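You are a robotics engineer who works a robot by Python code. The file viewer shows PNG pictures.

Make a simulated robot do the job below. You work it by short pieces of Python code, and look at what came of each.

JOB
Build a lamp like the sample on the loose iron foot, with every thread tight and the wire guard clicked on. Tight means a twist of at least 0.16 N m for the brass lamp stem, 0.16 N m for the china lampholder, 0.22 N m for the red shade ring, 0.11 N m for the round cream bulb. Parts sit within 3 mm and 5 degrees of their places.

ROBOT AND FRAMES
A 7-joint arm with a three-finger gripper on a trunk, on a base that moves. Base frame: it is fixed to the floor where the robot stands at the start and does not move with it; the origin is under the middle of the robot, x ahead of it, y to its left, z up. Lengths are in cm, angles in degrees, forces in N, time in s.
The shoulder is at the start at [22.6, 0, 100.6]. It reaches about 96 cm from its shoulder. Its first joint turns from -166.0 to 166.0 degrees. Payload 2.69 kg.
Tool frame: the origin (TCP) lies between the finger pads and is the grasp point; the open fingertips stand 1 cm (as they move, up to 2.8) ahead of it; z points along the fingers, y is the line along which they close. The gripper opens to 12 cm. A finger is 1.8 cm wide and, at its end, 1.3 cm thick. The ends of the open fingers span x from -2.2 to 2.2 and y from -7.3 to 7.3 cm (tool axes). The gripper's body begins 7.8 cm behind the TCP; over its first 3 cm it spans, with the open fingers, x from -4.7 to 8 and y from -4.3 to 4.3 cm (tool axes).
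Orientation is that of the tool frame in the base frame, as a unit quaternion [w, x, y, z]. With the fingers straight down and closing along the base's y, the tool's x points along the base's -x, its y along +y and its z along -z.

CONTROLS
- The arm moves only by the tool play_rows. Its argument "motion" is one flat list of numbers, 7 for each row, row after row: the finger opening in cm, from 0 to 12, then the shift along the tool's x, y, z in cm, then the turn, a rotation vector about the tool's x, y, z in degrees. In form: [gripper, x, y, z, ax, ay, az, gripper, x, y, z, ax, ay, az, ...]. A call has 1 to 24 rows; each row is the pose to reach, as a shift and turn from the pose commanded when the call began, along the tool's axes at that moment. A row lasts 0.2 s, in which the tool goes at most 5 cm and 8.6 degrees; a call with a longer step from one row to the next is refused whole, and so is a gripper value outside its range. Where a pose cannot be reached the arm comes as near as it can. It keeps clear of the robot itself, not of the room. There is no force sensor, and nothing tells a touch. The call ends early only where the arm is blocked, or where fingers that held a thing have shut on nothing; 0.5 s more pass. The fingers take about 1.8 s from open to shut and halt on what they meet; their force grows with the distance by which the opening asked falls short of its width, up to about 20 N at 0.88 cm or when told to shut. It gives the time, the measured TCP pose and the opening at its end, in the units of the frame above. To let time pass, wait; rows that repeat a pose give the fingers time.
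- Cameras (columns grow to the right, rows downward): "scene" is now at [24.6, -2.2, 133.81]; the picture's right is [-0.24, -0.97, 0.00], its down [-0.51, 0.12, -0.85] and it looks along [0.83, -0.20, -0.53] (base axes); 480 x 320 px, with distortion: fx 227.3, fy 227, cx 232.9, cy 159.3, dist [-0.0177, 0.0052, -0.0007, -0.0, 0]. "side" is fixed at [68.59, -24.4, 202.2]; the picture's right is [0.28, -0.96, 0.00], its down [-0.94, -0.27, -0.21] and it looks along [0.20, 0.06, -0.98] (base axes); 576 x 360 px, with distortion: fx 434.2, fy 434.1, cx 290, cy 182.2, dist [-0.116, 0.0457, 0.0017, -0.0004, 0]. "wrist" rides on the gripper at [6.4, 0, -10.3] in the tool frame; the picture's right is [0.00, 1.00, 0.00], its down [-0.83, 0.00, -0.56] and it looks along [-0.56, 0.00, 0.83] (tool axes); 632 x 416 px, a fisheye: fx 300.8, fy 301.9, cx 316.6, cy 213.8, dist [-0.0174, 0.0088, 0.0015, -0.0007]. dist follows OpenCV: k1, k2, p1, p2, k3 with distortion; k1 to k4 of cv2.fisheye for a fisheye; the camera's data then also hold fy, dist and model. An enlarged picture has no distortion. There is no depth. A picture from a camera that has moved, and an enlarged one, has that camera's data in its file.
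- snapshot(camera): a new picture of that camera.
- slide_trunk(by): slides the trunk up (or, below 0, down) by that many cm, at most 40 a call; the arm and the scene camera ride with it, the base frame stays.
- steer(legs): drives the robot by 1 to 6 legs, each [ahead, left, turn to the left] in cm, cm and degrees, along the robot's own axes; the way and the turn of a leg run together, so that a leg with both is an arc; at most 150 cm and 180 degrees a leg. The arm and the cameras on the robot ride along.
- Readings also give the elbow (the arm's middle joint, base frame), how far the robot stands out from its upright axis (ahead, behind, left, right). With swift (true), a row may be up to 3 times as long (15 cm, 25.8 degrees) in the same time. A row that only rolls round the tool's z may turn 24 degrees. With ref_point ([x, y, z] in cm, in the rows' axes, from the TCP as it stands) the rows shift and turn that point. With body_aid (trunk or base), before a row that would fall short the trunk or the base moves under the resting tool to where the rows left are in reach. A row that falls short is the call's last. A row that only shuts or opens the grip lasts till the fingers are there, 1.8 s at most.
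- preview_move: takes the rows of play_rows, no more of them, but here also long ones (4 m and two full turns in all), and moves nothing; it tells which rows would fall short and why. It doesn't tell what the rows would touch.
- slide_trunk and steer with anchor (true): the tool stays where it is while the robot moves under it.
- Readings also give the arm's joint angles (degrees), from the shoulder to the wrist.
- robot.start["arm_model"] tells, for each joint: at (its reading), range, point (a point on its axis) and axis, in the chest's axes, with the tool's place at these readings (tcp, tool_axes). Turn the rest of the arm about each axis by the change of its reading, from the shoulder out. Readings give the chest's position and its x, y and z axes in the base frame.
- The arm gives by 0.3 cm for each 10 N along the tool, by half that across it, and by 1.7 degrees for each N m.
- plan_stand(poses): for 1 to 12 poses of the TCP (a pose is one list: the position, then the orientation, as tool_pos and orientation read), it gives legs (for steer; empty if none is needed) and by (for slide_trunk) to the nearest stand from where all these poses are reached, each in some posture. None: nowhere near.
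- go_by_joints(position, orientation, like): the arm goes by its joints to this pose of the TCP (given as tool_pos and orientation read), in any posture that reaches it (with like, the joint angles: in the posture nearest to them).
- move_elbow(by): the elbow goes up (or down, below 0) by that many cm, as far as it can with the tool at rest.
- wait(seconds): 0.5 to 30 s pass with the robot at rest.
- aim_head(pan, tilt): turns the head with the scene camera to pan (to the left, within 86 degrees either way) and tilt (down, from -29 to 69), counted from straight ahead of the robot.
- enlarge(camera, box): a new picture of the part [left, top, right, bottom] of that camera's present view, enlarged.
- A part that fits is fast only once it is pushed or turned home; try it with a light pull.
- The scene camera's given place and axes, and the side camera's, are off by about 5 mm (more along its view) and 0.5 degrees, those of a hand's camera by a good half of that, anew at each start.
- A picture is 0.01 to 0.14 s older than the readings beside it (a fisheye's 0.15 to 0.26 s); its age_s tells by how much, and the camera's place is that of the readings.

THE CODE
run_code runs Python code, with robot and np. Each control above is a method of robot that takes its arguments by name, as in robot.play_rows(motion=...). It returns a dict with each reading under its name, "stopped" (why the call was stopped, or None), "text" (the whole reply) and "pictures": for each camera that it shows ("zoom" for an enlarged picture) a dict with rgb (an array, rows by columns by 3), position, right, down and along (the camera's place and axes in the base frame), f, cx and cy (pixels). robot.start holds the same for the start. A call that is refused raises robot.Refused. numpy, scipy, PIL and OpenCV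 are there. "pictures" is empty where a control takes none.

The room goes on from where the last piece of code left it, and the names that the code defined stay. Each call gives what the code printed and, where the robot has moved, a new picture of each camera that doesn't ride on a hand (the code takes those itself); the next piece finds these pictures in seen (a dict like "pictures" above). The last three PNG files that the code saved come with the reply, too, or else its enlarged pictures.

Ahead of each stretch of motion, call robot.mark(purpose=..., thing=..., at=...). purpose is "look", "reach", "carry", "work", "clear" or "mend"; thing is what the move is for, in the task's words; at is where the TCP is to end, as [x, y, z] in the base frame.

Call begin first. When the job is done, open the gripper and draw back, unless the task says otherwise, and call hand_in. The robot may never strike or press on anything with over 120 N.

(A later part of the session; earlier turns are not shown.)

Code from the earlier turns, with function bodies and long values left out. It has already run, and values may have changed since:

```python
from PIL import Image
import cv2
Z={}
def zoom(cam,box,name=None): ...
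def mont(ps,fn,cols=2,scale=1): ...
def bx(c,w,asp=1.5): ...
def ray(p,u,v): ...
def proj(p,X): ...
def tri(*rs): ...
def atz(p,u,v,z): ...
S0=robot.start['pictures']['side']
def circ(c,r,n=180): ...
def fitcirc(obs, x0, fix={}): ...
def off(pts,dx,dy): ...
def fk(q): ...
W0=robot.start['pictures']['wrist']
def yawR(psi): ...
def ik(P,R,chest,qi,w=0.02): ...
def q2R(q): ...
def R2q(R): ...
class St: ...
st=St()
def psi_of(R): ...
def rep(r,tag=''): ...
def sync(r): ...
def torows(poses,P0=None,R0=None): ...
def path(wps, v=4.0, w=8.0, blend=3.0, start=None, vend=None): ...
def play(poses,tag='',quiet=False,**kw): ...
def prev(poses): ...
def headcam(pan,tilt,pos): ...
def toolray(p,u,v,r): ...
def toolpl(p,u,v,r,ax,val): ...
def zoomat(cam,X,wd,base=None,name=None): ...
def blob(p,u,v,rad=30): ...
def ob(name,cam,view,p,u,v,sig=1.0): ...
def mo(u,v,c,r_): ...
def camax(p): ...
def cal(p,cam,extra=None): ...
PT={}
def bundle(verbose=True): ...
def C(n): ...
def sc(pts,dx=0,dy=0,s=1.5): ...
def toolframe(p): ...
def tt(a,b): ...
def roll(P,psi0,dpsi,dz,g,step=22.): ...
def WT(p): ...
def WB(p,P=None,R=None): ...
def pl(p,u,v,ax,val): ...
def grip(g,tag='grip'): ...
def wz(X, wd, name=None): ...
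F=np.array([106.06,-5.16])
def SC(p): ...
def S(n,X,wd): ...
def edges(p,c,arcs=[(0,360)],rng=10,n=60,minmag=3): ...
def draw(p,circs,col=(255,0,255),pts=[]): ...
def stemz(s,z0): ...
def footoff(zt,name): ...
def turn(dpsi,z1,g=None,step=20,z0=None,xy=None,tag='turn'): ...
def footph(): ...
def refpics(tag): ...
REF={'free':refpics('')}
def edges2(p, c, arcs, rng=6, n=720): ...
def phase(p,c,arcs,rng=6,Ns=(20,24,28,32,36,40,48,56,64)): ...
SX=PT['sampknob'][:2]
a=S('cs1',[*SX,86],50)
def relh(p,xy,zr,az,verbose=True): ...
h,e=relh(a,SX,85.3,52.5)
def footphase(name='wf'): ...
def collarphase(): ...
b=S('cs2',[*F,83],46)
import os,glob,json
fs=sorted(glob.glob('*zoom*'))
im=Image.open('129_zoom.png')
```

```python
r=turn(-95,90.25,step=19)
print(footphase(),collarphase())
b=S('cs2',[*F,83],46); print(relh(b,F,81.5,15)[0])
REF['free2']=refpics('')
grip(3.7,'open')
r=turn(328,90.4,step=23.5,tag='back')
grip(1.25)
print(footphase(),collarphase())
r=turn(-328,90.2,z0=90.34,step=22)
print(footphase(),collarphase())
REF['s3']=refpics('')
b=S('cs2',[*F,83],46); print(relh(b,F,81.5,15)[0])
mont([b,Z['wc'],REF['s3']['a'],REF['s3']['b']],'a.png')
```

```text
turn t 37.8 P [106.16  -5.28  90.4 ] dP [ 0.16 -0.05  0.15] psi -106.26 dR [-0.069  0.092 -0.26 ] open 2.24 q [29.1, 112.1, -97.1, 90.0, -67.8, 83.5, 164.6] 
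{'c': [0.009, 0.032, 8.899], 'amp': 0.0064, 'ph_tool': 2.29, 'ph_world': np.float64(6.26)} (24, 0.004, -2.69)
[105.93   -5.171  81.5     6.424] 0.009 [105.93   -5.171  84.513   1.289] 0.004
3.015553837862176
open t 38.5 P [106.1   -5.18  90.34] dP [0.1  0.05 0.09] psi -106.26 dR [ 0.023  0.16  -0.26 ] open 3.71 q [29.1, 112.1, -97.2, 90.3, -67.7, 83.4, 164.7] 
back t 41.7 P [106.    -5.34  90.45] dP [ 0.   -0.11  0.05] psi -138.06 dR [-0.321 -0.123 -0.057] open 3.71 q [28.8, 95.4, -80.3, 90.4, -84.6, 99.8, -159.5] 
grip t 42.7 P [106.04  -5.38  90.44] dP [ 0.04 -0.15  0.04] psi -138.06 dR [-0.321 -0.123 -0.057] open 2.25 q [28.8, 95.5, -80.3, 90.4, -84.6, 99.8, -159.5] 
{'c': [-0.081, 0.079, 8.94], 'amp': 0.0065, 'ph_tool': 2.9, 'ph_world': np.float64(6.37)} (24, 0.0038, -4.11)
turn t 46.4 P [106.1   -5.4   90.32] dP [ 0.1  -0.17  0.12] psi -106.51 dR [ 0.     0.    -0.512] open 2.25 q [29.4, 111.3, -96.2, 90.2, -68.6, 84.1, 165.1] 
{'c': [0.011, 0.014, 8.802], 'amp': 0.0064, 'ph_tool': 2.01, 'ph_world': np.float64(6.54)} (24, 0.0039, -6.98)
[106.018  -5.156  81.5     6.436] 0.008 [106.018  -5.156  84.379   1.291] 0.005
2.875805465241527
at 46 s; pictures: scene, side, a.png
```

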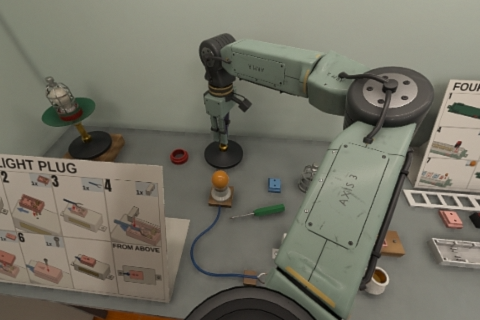

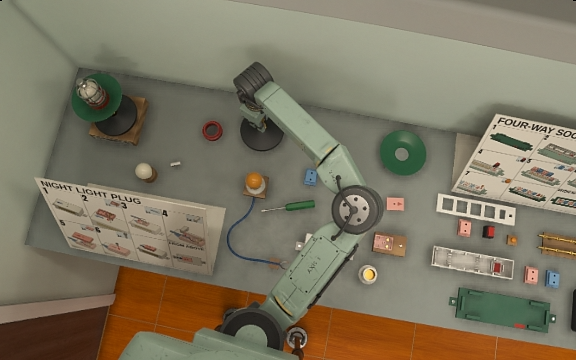

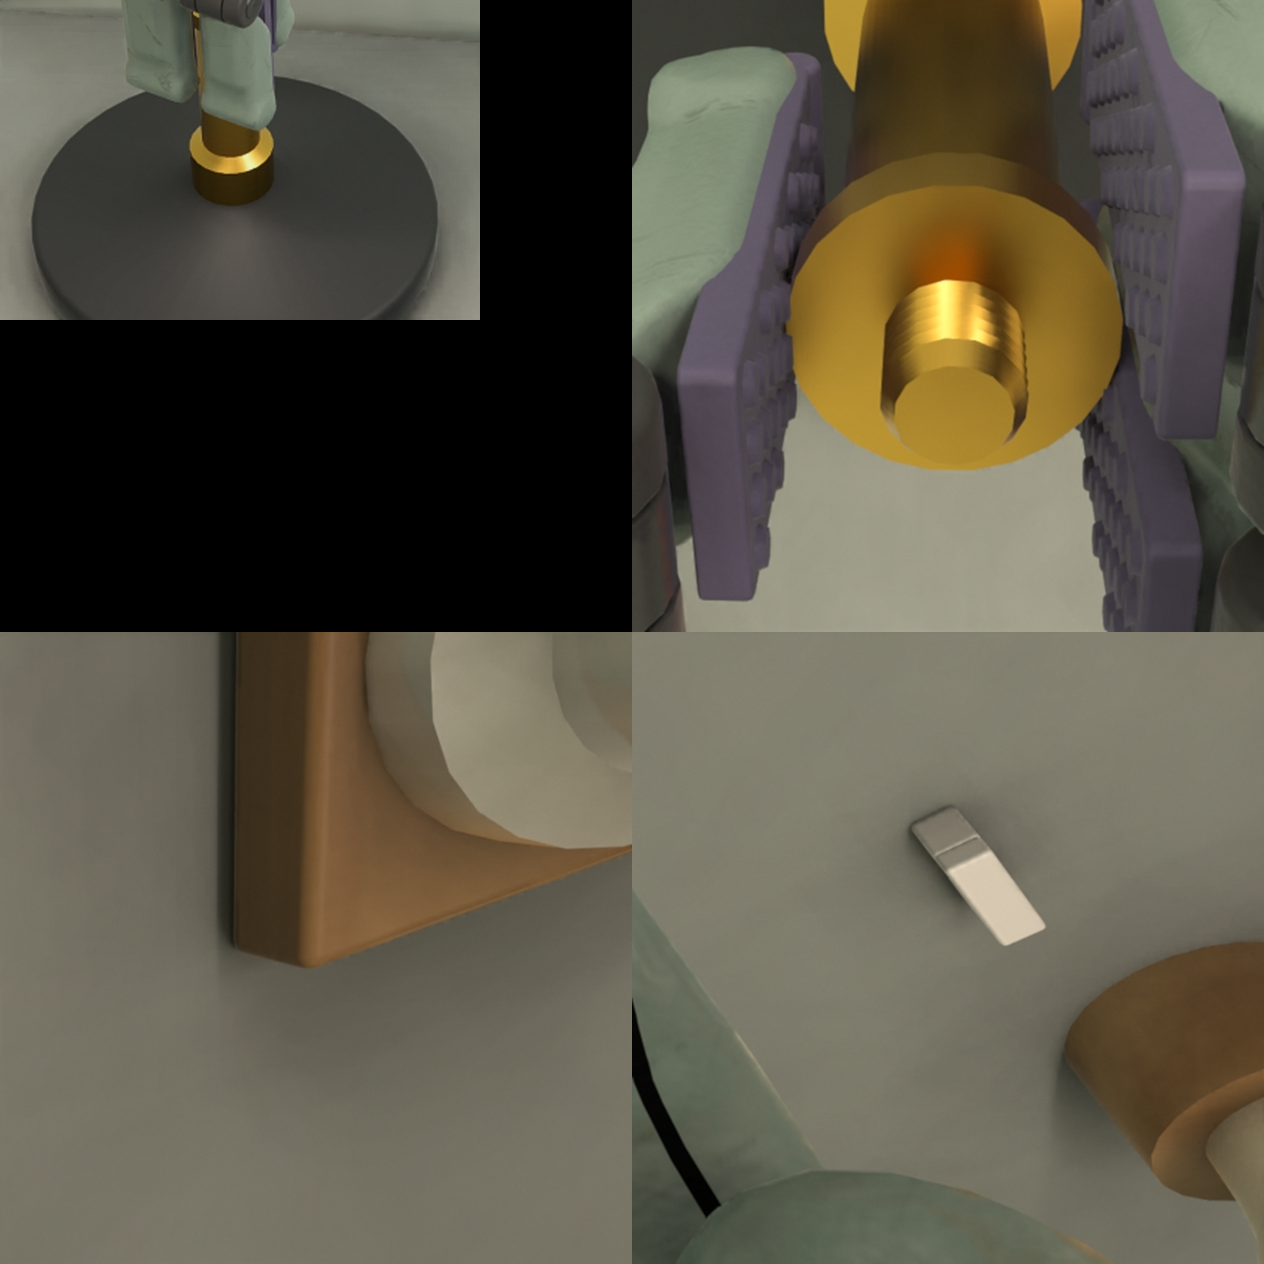

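```python
grip(3.7,'open')
r=turn(328,90.25,step=23.5,tag='back')
grip(1.25)
print(footphase(),collarphase())
r=turn(-200,90.08,z0=90.17,step=20)
print(footphase(),collarphase())
b=S('cs2',[*F,83],46); print(relh(b,F,81.5,15)[0])
r=turn(-37,90.02,step=10)
print(footphase(),collarphase())
b=S('cs2',[*F,83],46); print(relh(b,F,81.5,15)[0])
mont([b,Z['wc']],'a.png')
```

```text
open t 46.9 P [106.    -5.29  90.26] dP [ 0.   -0.06  0.06] psi -106.10 dR [-0.069  0.092 -0.1  ] open 3.72 q [29.4, 111.3, -96.2, 90.4, -68.6, 84.1, 165.0] 
back t 50.3 P [106.01  -5.33  90.3 ] dP [ 0.01 -0.1   0.05] psi -137.80 dR [-0.107 -0.041  0.198] open 3.72 q [28.8, 95.2, -80.1, 90.4, -84.8, 100.0, -159.6] 
grip t 51.0 P [106.12  -5.33  90.43] dP [ 0.12 -0.1   0.18] psi -137.80 dR [-0.214 -0.082  0.198] open 2.23 q [28.8, 95.2, -80.1, 90.4, -84.8, 100.0, -159.7] 
{'c': [-0.052, 0.063, 8.823], 'amp': 0.0064, 'ph_tool': 3.08, 'ph_world': np.float64(6.19)} (24, 0.0041, 6.7)
turn t 53.5 P [106.12  -5.13  90.26] dP [0.12 0.1  0.18] psi 21.68 dR [-0.156  0.203 -0.324] open 2.22 q [29.4, 102.0, -87.0, 90.0, -77.9, 93.0, 39.6] 
{'c': [0.132, 0.031, 8.72], 'amp': 0.0066, 'ph_tool': 3.19, 'ph_world': np.float64(2.45)} (24, 0.0044, -4.15)
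[106.013  -5.148  81.5     6.434] 0.009 [106.013  -5.148  84.304   1.291] 0.004
2.801769810631521
turn t 54.6 P [106.06  -5.29  90.18] dP [ 0.06 -0.06  0.16] psi -14.93 dR [0.03  0.227 0.068] open 2.22 q [29.5, 104.2, -89.3, 90.0, -75.5, 90.7, 75.7] 
{'c': [0.146, 0.028, 8.646], 'amp': 0.0065, 'ph_tool': 1.21, 'ph_world': np.float64(0.15)} (24, 0.0043, -4.58)
[106.008  -5.168  81.5     6.433] 0.008 [106.008  -5.168  84.301   1.291] 0.003
2.80014123364076
at 55 s; pictures: scene, side, a.png
```

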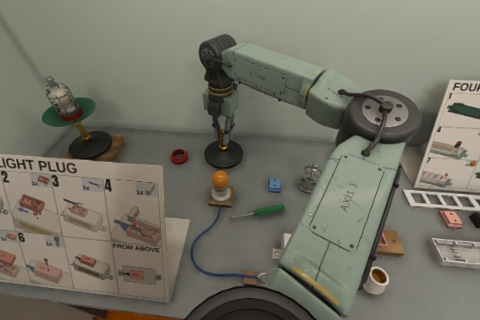

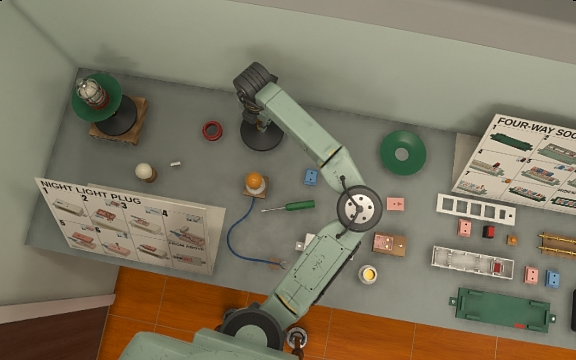

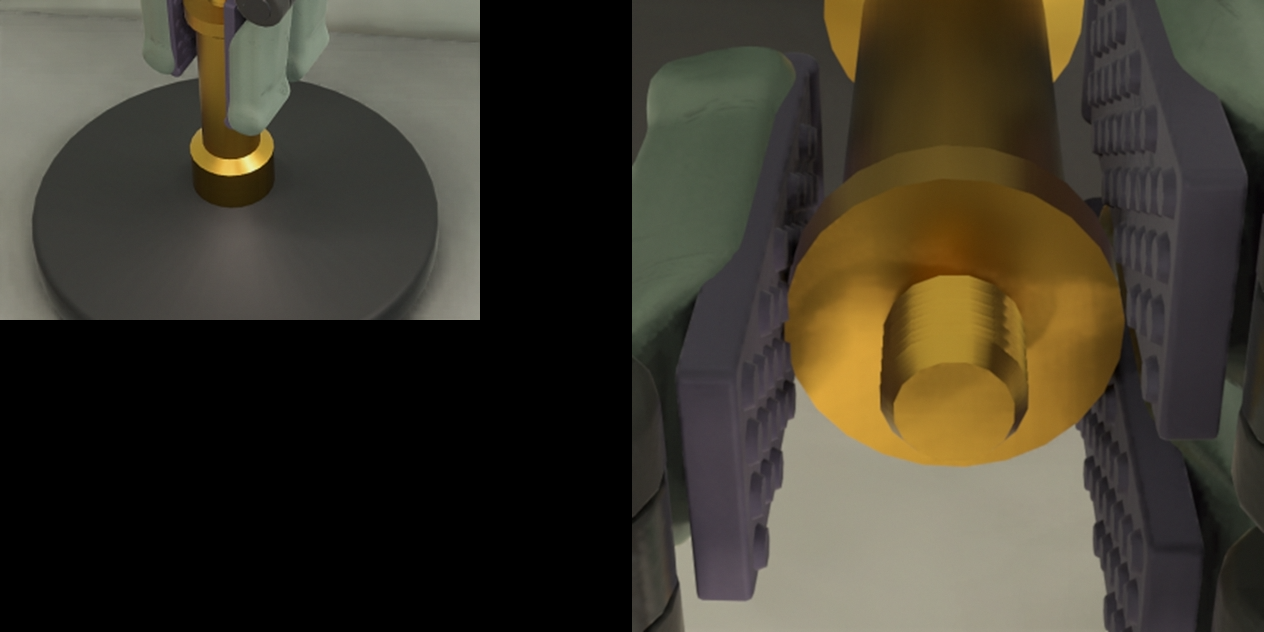

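```python
def lmpics(Xs,wd=60):
    base=WB(W0); out=[]
    for X in Xs:
        u,v=proj(base,np.array(X,float))[0]
        box=[float(u-wd/2),float(v-wd/2),float(u+wd/2),float(v+wd/2)]
        if box[0]<0 or box[1]<0 or box[2]>632 or box[3]>416: print('out',X,u,v); continue
        out.append((box,X,zoom('wrist',box)))
    return out
def lmyaw(L):
    # re-take the same boxes; small rigid motion (x,y,yaw) of the tool from landmark shifts
    res=[]
    for box,X,p0 in L:
        p1=zoom('wrist',box); g0,g1=[cv2.cvtColor(p['rgb'],cv2.COLOR_RGB2GRAY).astype(np.float32) for p in (p0,p1)]
        u,v=proj(WB(p0),np.array(X,float))[0]; u,v=int(u),int(v); h=110
        m=np.zeros(g0.shape,np.uint8); m[max(v-h,0):v+h,max(u-h,0):u+h]=1
        Wm=np.eye(2,3,dtype=np.float32)
        _,Wm=cv2.findTransformECC(g0,g1,Wm,cv2.MOTION_TRANSLATION,(3,100,1e-6),m,9)
        P0=atz(WB(p0),u,v,X[2]); P1=atz(WB(p1),u+Wm[0,2],v+Wm[1,2],X[2]); res.append((P0,P1))
    (a0,a1),(b0,b1)=res[:2]
    ang=lambda d:np.degrees(np.arctan2(d[1],d[0]))
    return 'tool turned clockwise by %.3f deg'%(ang(a1-b1)-ang(a0-b0)),(a1-a0)[:2],(b1-b0)[:2]
wc0=Z['wc']
r=turn(-6,90.0,step=3)
print(footphase(),collarphase())
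L=lmpics([[101.7,8.9,82],(PT['blueA']+PT['blueB'])/2],80)
mont([wc0,Z['wc']]+[l[2] for l in L],'a.png')
```

```text
turn t 55.3 P [106.03  -5.28  90.17] dP [ 0.03 -0.05  0.17] psi -20.87 dR [0.155 0.205 0.134] open 2.22 q [29.6, 104.6, -89.7, 90.2, -75.2, 90.2, 81.6] 
{'c': [0.202, 0.047, 8.64], 'amp': 0.0065, 'ph_tool': -0.97, 'ph_world': np.float64(4.52)} (24, 0.0041, 1.59)
at 55 s; pictures: scene, side, a.png
```

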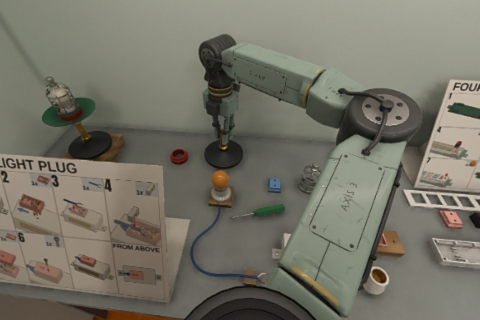

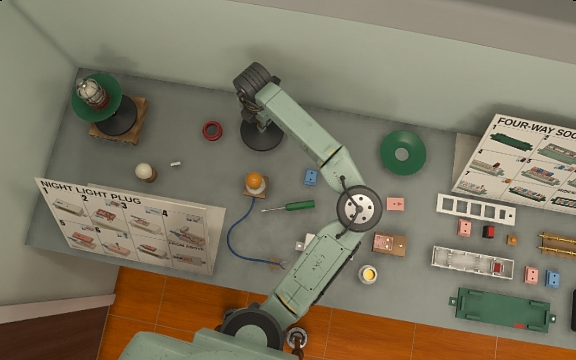

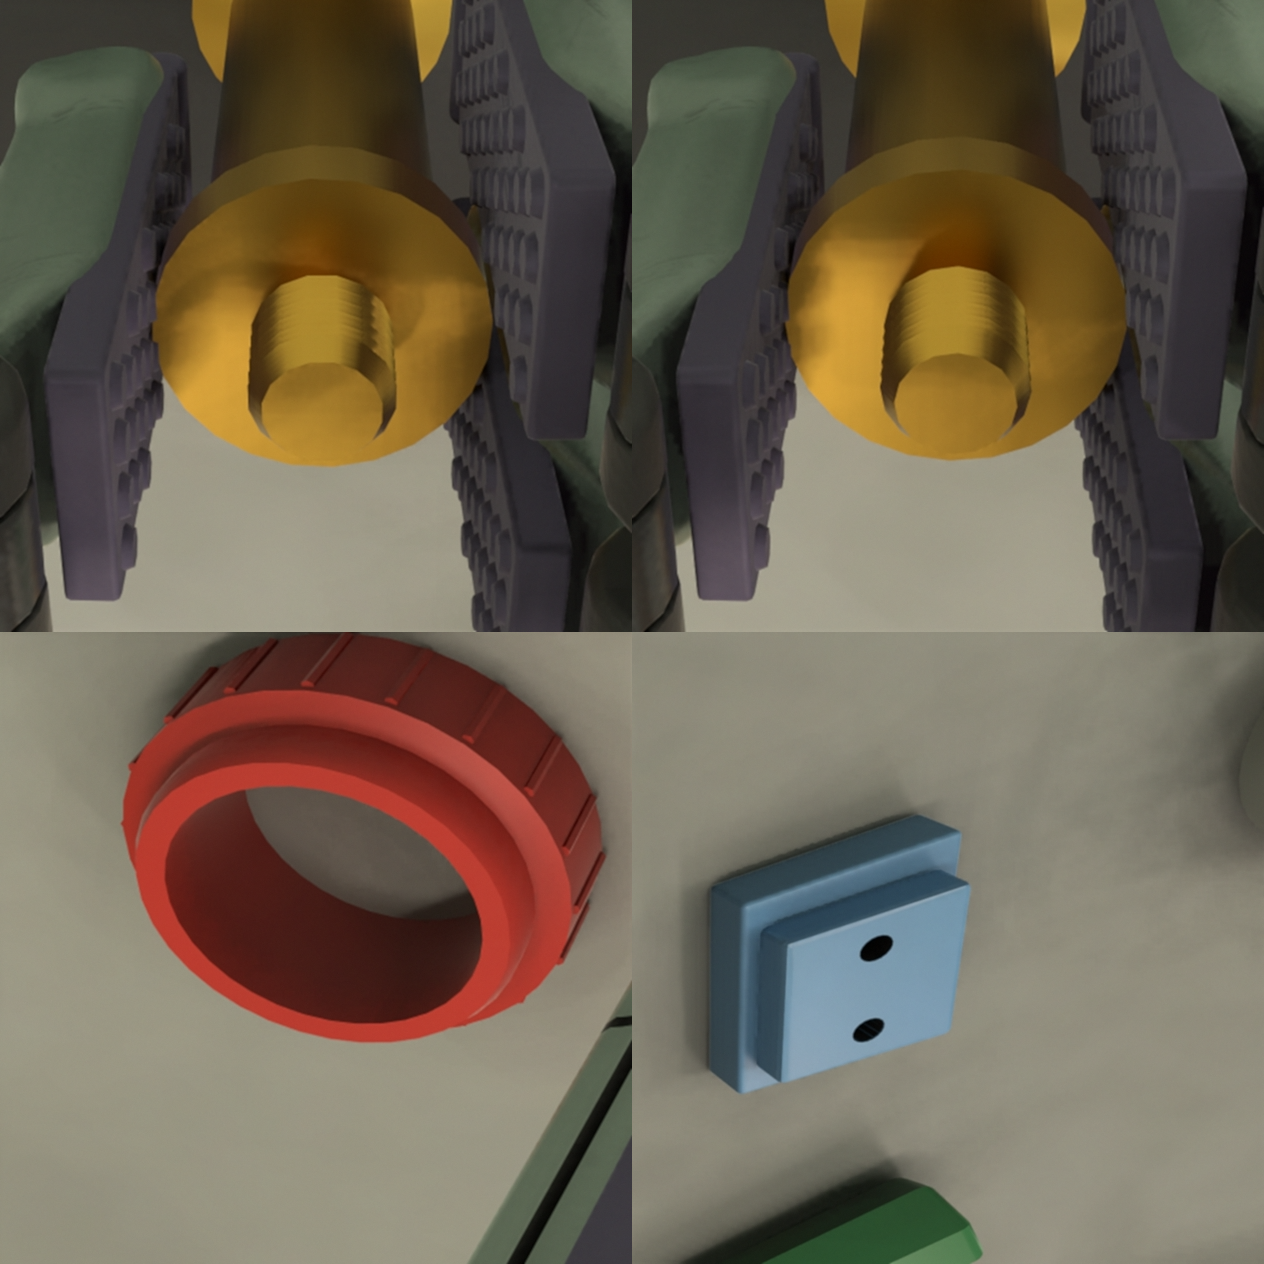

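```python
print(footphase(),collarphase())
L=lmpics([[101.7,8.9,82],(PT['blueA']+PT['blueB'])/2],80)
r=robot.wait(seconds=0.5); rep(r,'wait')
print(lmyaw(L))
print(footphase(),collarphase())
L=lmpics([[101.7,8.9,82],(PT['blueA']+PT['blueB'])/2],80)
r=grip(3.9,'open')
print(lmyaw(L))
print(footphase(),collarphase())
```

```text
{'c': [0.202, 0.047, 8.638], 'amp': 0.0065, 'ph_tool': -0.98, 'ph_world': np.float64(4.53)} (24, 0.0041, 1.61)
wait t 55.8 P [106.03  -5.27  90.17] dP [ 0.03 -0.04  0.17] psi -20.87 dR [0.155 0.205 0.134] open 2.22 q [29.6, 104.6, -89.7, 90.2, -75.2, 90.2, 81.7] 
('tool turned clockwise by 1.693 deg', array([-0.404, -0.154]), array([ 0.529, -0.315]))
{'c': [0.214, 0.062, 8.629], 'amp': 0.0064, 'ph_tool': -2.71, 'ph_world': np.float64(6.26)} (24, 0.0042, -0.12)
open t 56.5 P [106.02  -5.2   90.07] dP [0.02 0.03 0.07] psi -20.98 dR [0.021 0.113 0.021] open 3.9 q [29.7, 104.7, -89.7, 90.5, -75.2, 90.2, 81.9] 
('tool turned clockwise by 0.288 deg', array([0.002, 0.226]), array([0.156, 0.169]))
{'c': [0.221, -0.139, 8.587], 'amp': 0.0066, 'ph_tool': -2.9, 'ph_world': np.float64(6.45)} (24, 0.004, -0.4)
at 57 s; pictures: scene, side, 219_zoom.png, 220_zoom.png, 221_zoom.png
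```

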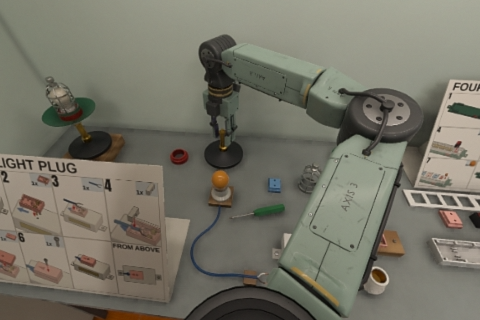

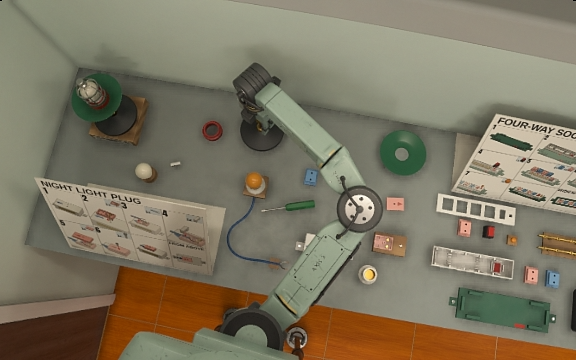

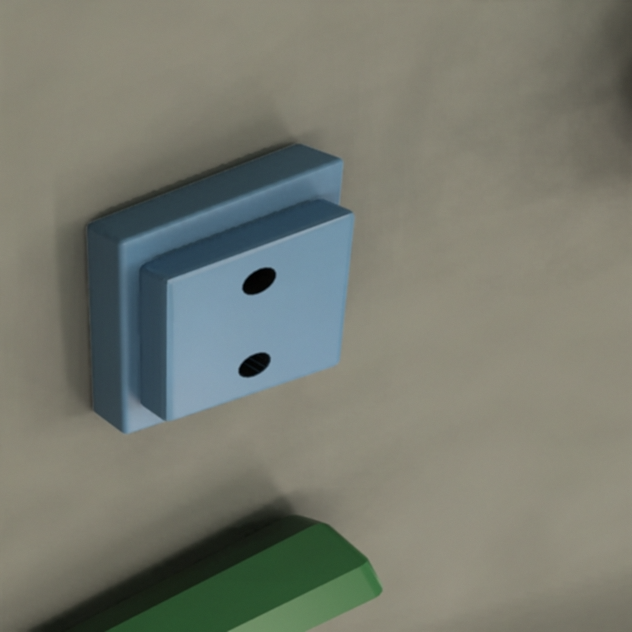

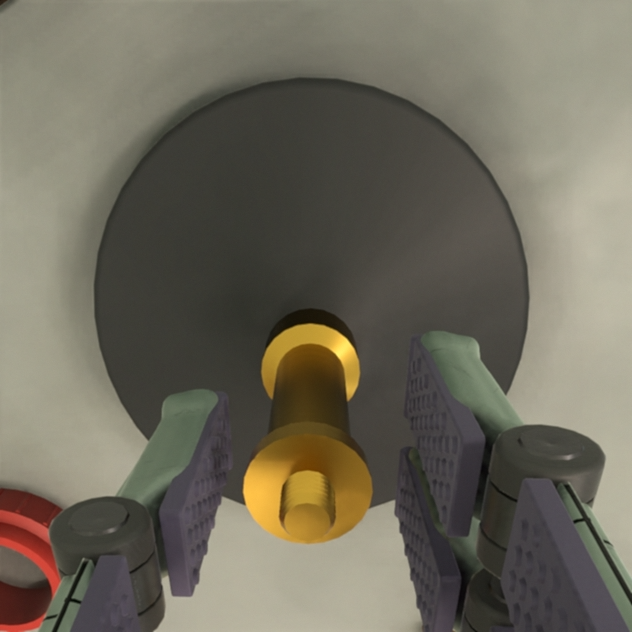

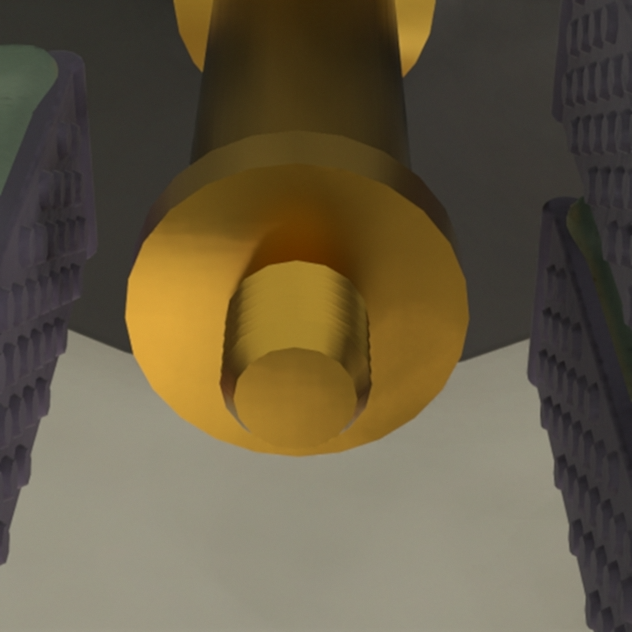

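```python
t=WT(Z['wc']); e=edges2(t,[.15,-.1,-.2,1.2],[(115,245),(-50,50)],14,100); print('collar in tool',fitcirc([(t,e)],[.15,-.1,-.2,1.2],{3:1.2}))
def stemphase():
    wz(st.R.T@(np.array([*F,84.3])-st.P),70,'wsb'); t=WB(Z['wsb']); c=np.array([106.1,-5.2,84.3,1.3]); ps=psi_of(st.R)
    for rng in (30,8):
        e=edges2(t,c,[(ps-100,ps+100)],rng,100); c,_=fitcirc([(t,e)],c,{2:84.3})
    return c,phase(t,c,[(ps-100,ps+100)],6,[24])
print('stem world phase',(psi_of(st.R)+0.4)%15,stemphase())
Z['stem_ref']=S('c_stemref',[*F,84],18)
H=np.array([74.19,-45.14])
robot.mark(purpose='reach',thing='china lampholder',at=[74.19,-45.14,85.3])
pp=path([([106.05,-5.25,95.3],yawR(-15),4.6,2.5),([*H,93],yawR(100),5.6,4.0),([*H,85.25],None,5.6,2.0)])
print(len(pp)); prev(pp)
r=play(pp+pp[-1:]); print(r['elbow'])
wz([0,0,1],230,'wh')
t=WT(Z['wh']); e=edges2(t,[0,0,-.15,1.43],[(0,360)],14,60); print(fitcirc([(t,e)],[0,0,-.15,1.43],{2:-.12}))
mont([draw(t,[[0,0,-.15,1.83],[0,0,3.03,2.6]],pts=e),S('ch',[*H,84],90)],'a.png')
```

```text
collar in tool (array([ 0.112, -0.133,  0.01 ,  1.2  ]), 0.002651749515791341)
stem world phase 9.400000000000016 (array([106.261,  -5.191,  84.3  ,   1.274]), (24, 0.0044, -5.62))
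22
every row is in reach
 t 61.3 P [ 74.13 -45.18  85.49] dP [-0.06 -0.04  0.24] psi 100.07 dR [-0.014  0.162  0.066] open 5.55 q [119.0, 94.3, -81.1, 138.0, -80.5, 92.8, -80.3] 
[39.33, -54.06, 106.54]
(array([ 0.04 ,  0.014, -0.12 ,  1.472]), 0.09506186731727612)
at 61 s; pictures: scene, side, a.png
```

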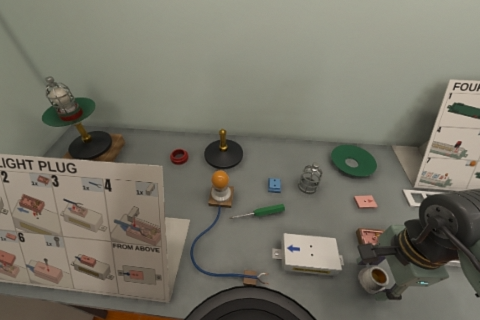

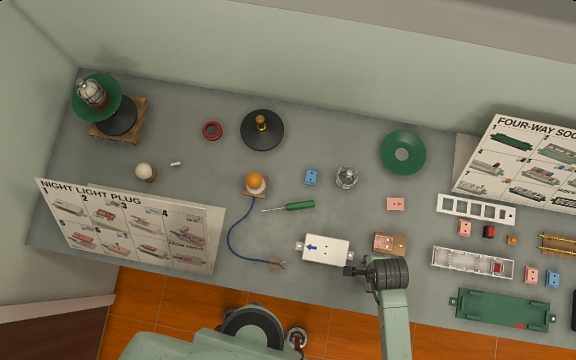

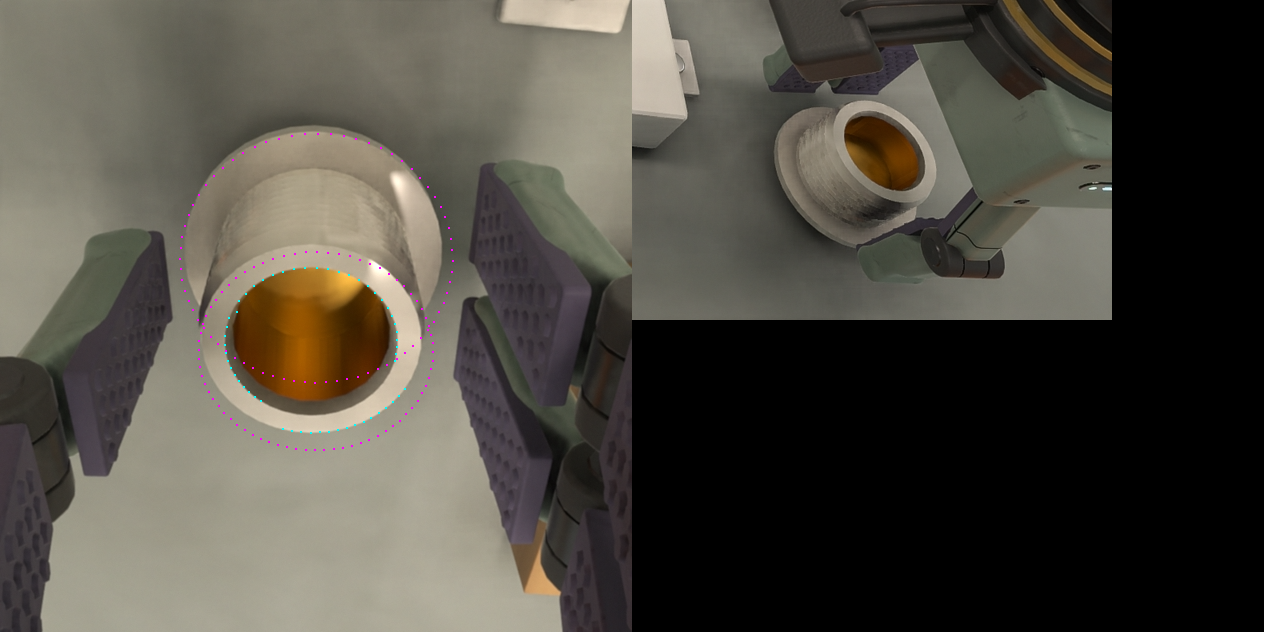

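```python
r=grip(2.5)
def holderin(name='wh',z=0.0):
    wz([0,0,1],230,name); t=WT(Z[name]); c=np.array([0,0,z,1.8])
    for rng in (14,5):
        e=edges2(t,c,[(125,235),(-55,55)],rng,100); c,rm=fitcirc([(t,e)],c,{3:1.8})
    c2=np.array([c[0],c[1],c[2]+3.2,2.6])
    for rng in (8,4):
        e2=edges2(t,c2,[(-62,55)],rng,100); c2,rm2=fitcirc([(t,e2)],c2,{3:2.6,2:c[2]+3.6})
    print('top',c,round(rm,3),'flange',c2,round(rm2,3))
    return draw(t,[],pts=e+e2)
i1=holderin()
robot.mark(purpose='carry',thing='china lampholder',at=[106.1,-5.2,96.0])
r=play([(st.P+[0,0,dz],st.R,2.5) for dz in (0.15,0.5,1.0,1.5)])
i2=holderin()
mont([i1,i2,S('ch',[*H,84],90)],'a.png',3)
```

```text
grip t 62.3 P [ 74.11 -45.18  85.5 ] dP [-0.08 -0.04  0.25] psi 100.07 dR [-0.014  0.162  0.066] open 3.77 q [119.0, 94.3, -81.1, 138.1, -80.5, 92.9, -80.3] 
top [-0.07   0.028  0.121  1.8  ] 0.004 flange [-0.089  0.037  3.721  2.6  ] 0.01
 t 63.5 P [ 74.16 -45.15  86.98] dP [-0.03 -0.01  0.23] psi 100.07 dR [-0.014  0.162  0.066] open 3.77 q [119.0, 95.2, -78.7, 137.6, -78.1, 93.8, -80.4] 
top [-0.068  0.029  0.121  1.8  ] 0.003 flange [-0.088  0.042  3.721  2.6  ] 0.01
at 63 s; pictures: scene, side, a.png
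```

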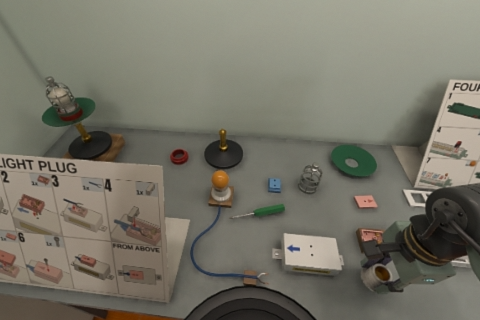

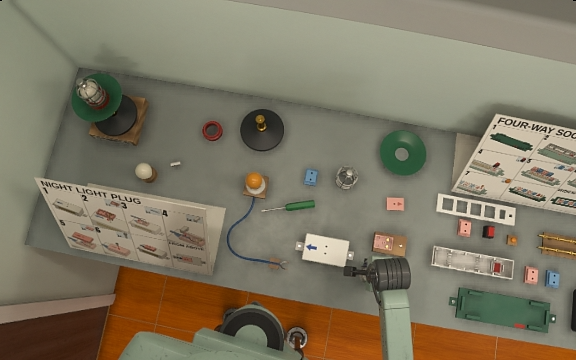

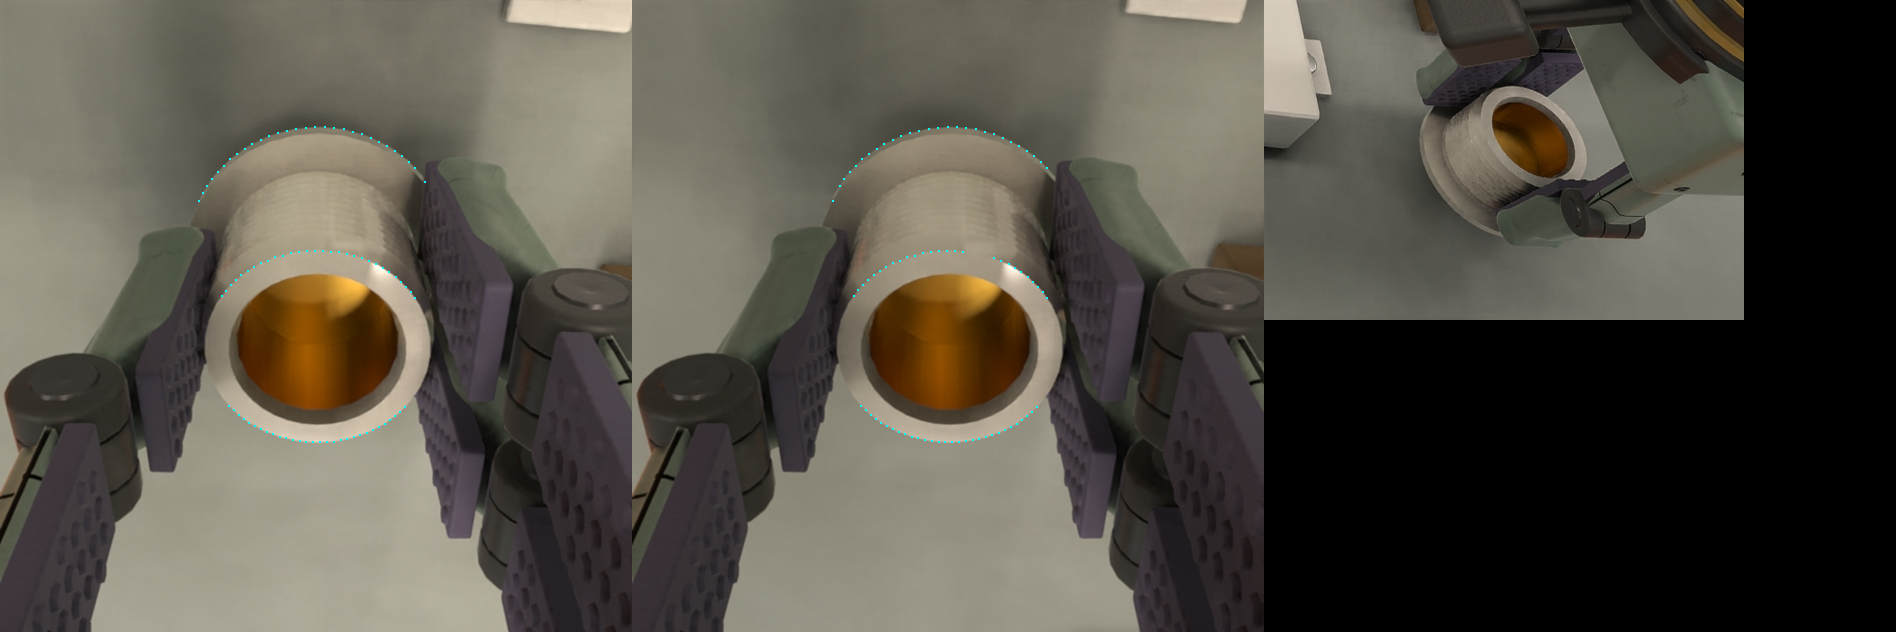

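```python
A=np.array([106.08,-5.17])
pp=path([([75.5,-43.5,92],yawR(108),None,2.0),([90,-25.3,98],yawR(170),None,3.2),([104.3,-7.4,98.3],yawR(222),None,3.2),([*A,97.1],None,None,1.2)])
r=play(pp+pp[-1:]*2)
def footoff(zt,name,arcs=[(-115,115)]):
    wz([0,0,zt],250,name); t=WT(Z[name]); e=edges2(t,[0,0,zt,6.37],arcs,12,80)
    return fitcirc([(t,e)],[0,0,zt,6.37],{3:6.38})
def align(zpart,part=(-.07,.03),arcs=[(-70,70)]):
    # foot axis against the held part's axis at height zpart (tool z), in base axes
    zt=st.last['tool_pos'][2]-81.47
    wz([0,0,zt],230,'wf'); t=WT(Z['wf']); e=edges2(t,[0,0,zt,6.38],arcs,12,120)
    c,rm=fitcirc([(t,e)],[0,0,zt,6.38],{3:6.38,2:zt}); c2,_=fitcirc([(t,e)],c,{3:6.38})
    R=q2R(st.last['orientation']); d=R@c[:3]-R@np.array([*part,zpart])
    print('foot in tool',c,round(rm,3),'free z',c2,'needed shift',d[:2])
    return d[:2],draw(t,[],pts=e)
d,i1=align(5.46)
s=S('c',[*F,92],45); zoomat('side',[*F,92],50,S0,'s_x')
cc=[[*F,91.29,.4],[*F,90.28,1.2],[*F,91.7,1.5],[*F,91.7+2.2,2.6]]
mont([i1,holderin(),cv2.resize(draw(s,cc),None,fx=1.3,fy=1.3),draw(C('s_x'),cc)],'a.png',2)
```

```text
t 68.3 P [106.   -5.2  97.1] dP [-0.08 -0.03  0.  ] psi -138.06 dR [-0.016  0.362 -0.057] open 3.77 q [27.7, 103.3, -78.8, 85.6, -77.0, 102.1, -161.2] 
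foot in tool [-0.046 -0.184 15.63   6.38 ] 0.006 free z [-0.049 -0.184 15.58   6.38 ] needed shift [ 0.061 -0.178]
top [-0.074  0.03   0.13   1.8  ] 0.006 flange [-0.09   0.042  3.73   2.6  ] 0.01
at 68 s; pictures: scene, side, a.png
```

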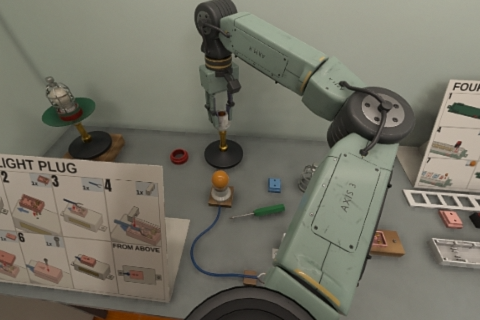

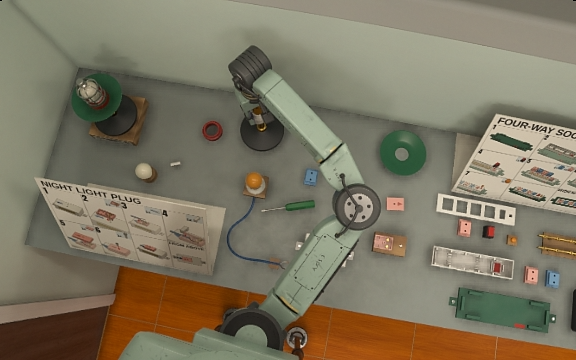

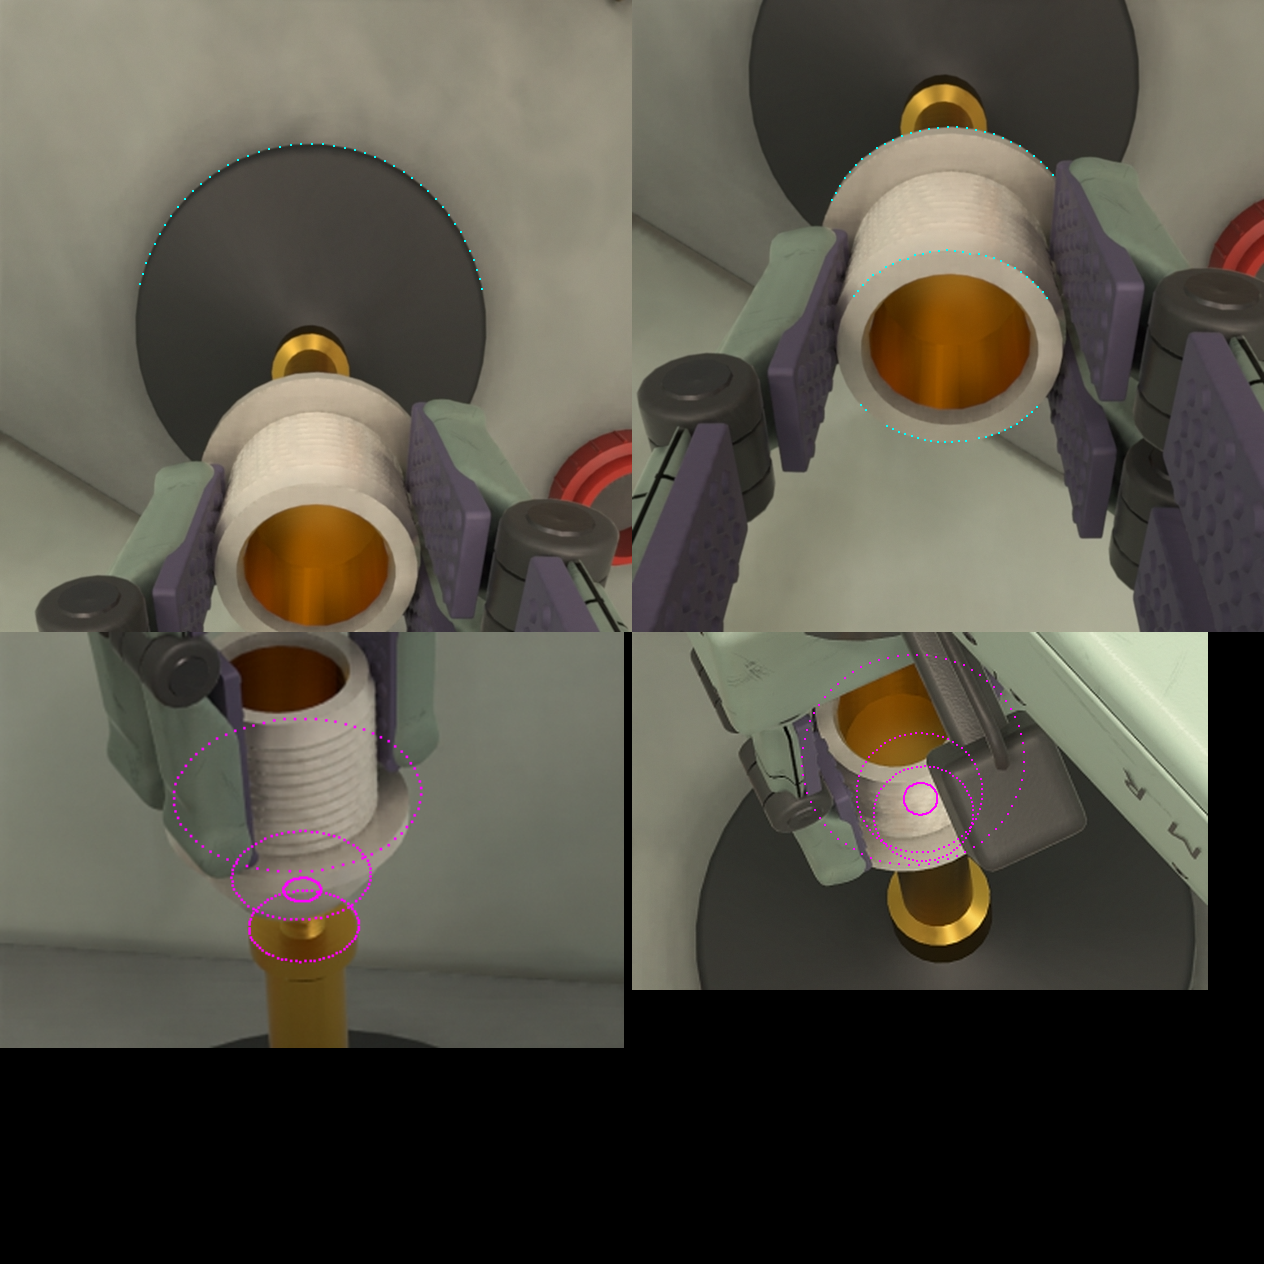

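```python
A=A+[0.09,-0.22]
r=play([(np.array([*A,96.95]),yawR(222),2.5)]*3)
d,i1=align(5.46)
s=S('c',[*F,92],45); zoomat('side',[*F,92],50,S0,'s_x')
cc=[[*F,90.28,1.2],[*F,91.5+2.2,2.6],[*F,91.5+5.4,1.8]]
mont([draw(s,cc),draw(C('s_x'),cc)],'a.png',2,1.6)
```

```text
t 69.1 P [106.17  -5.47  97.05] dP [ 0.   -0.08  0.1 ] psi -138.06 dR [-0.016  0.362 -0.057] open 3.77 q [27.9, 103.2, -78.9, 85.6, -77.0, 102.1, -161.5] 
foot in tool [-0.03   0.128 15.58   6.38 ] 0.006 free z [-0.033  0.127 15.515  6.38 ] needed shift [-0.159  0.043]
at 69 s; pictures: scene, side, a.png
```

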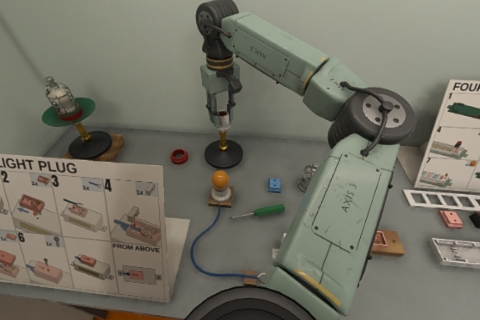

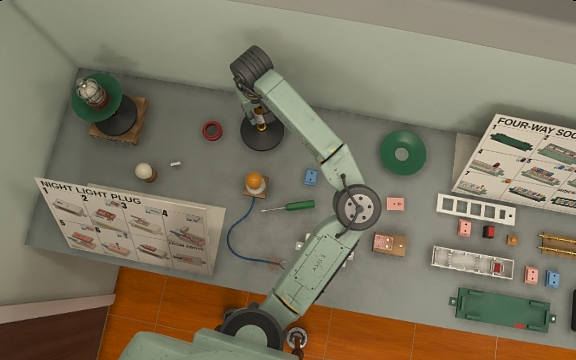

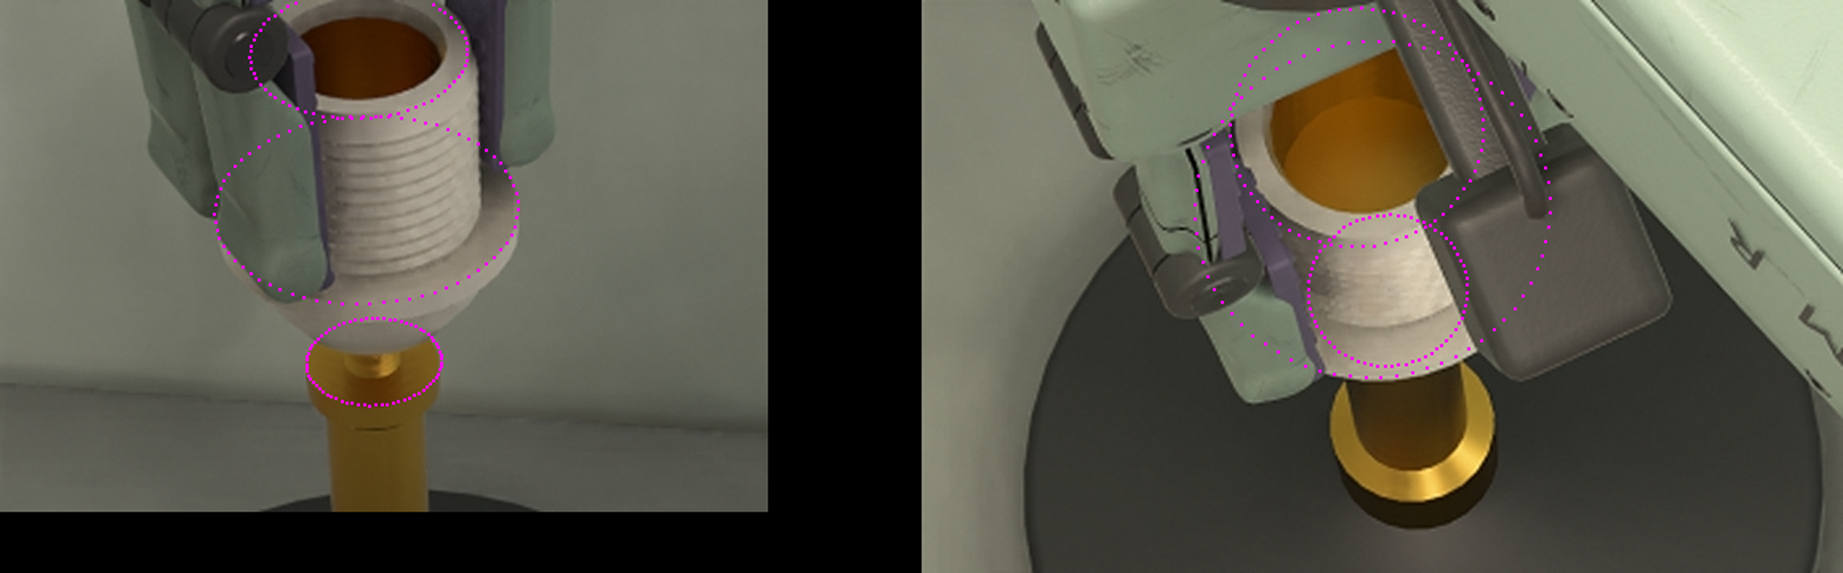

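```python
A=A+[-0.12,0.01]
r=play([(np.array([*A,z]),yawR(222),2.5) for z in (96.85,96.6,96.4,96.4)])
if r['tool_pos'][2]-96.4<0.22:
    r=play([(np.array([*A,z]),yawR(222),2.5) for z in (96.15,95.92,95.92)])
def holderh(zb,verbose=False):
    # holder's base above the stem's collar, from the scene camera
    s=S('chh',[*F,91.5],36)
    c=np.array([*F,89.78,1.19])
    for rng in (6,3):
        e=edges2(s,c,[(140,250)],rng,100); c,rm=fitcirc([(s,e)],c,{0:F[0],3:1.19})
    c2=np.array([*F,zb+1.7,2.6])
    for rng in (7,3):
        e2=edges2(s,c2,[(125,265)],rng,100); c2,rm2=fitcirc([(s,e2)],c2,{0:F[0],3:2.6})
    print('collar bot',c,round(rm,3),'flange bot',c2,round(rm2,3),'gap %.3f'%(c2[2]-c[2]-2.2))
    return draw(s,[],pts=e+e2)
i=holderh(r['tool_pos'][2]-5.46)
d,i1=align(5.46)
mont([i],'a.png',1,2)
```

```text
t 70.0 P [106.08  -5.33  96.52] dP [0.03 0.05 0.12] psi -138.06 dR [-0.082  0.214 -0.057] open 3.77 q [28.2, 102.8, -79.1, 86.3, -77.3, 101.7, -161.2] 
 t 70.7 P [106.    -5.3   96.22] dP [-0.05  0.08  0.3 ] psi -138.06 dR [ 0.025  0.255 -0.057] open 3.77 q [28.2, 102.6, -79.3, 86.5, -77.6, 101.3, -161.1] 
collar bot [106.06   -5.133  89.692   1.19 ] 0.008 flange bot [106.06   -5.219  92.414   2.6  ] 0.019 gap 0.522
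foot in tool [-0.108 -0.006 14.75   6.38 ] 0.006 free z [-0.111 -0.006 14.697  6.38 ] needed shift [0.011 0.003]
at 71 s; pictures: scene, side, a.png
```

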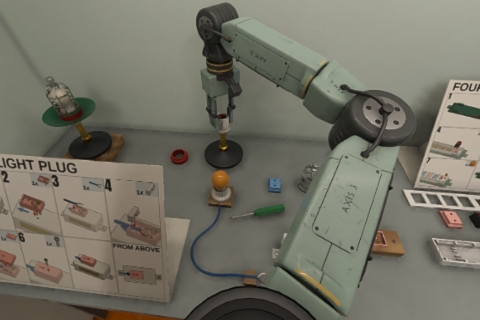

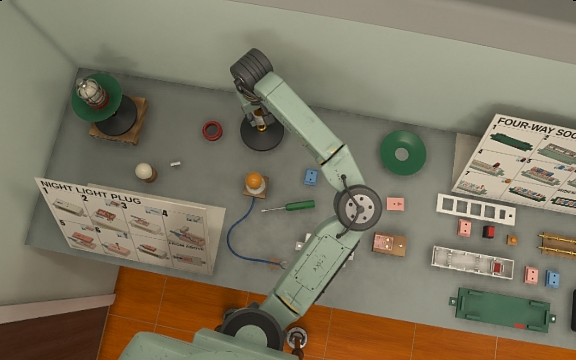

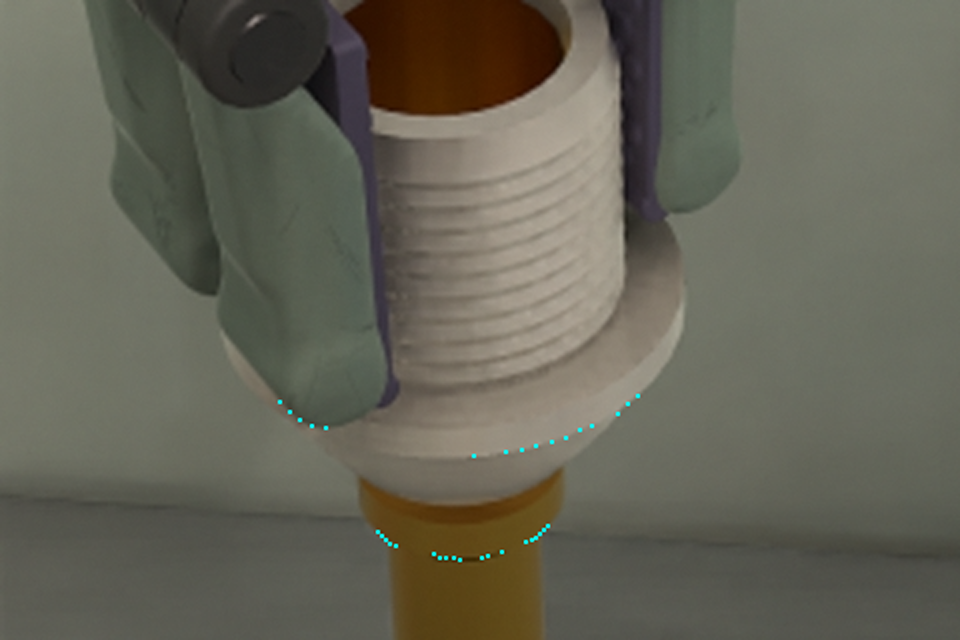

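```python
robot.mark(purpose='work',thing='china lampholder',at=[106.03,-5.3,95.75])
def turn(dpsi,z1,g=None,step=22,z0=None,xy=None,tag='turn',hold=0):
    P=st.P.copy()
    if z0 is not None: P[2]=z0
    pp=roll(P,psi_of(st.R),dpsi,z1-P[2],st.g if g is None else g,step)
    if xy is not None:
        for i,p in enumerate(pp): p[0][:2]=P[:2]+(np.array(xy)-P[:2])*min(1,(i+1)/min(4,len(pp)))
    return play(pp+pp[-1:]*hold,tag)
r=turn(-328,95.85,xy=[106.02,-5.28],hold=1)
i=holderh(r['tool_pos'][2]-5.46)
d,i1=align(5.46); i2=holderin()
mont([i,i2],'a.png',2,1.3)
```

```text
turn t 74.2 P [106.17  -5.21  96.14] dP [0.15 0.07 0.29] psi -106.51 dR [-0.252 -0.046 -0.512] open 3.77 q [29.2, 112.4, -89.7, 86.8, -67.8, 91.6, 164.5] 
collar bot [106.06   -5.11   89.653   1.19 ] 0.008 flange bot [106.06   -5.262  92.422   2.6  ] 0.018 gap 0.569
foot in tool [-0.05   0.057 14.67   6.38 ] 0.01 free z [-0.057  0.057 14.544  6.38 ] needed shift [-0.025 -0.052]
top [-0.063  0.024  0.124  1.8  ] 0.003 flange [-0.081  0.042  3.724  2.6  ] 0.011
at 74 s; pictures: scene, side, a.png
```

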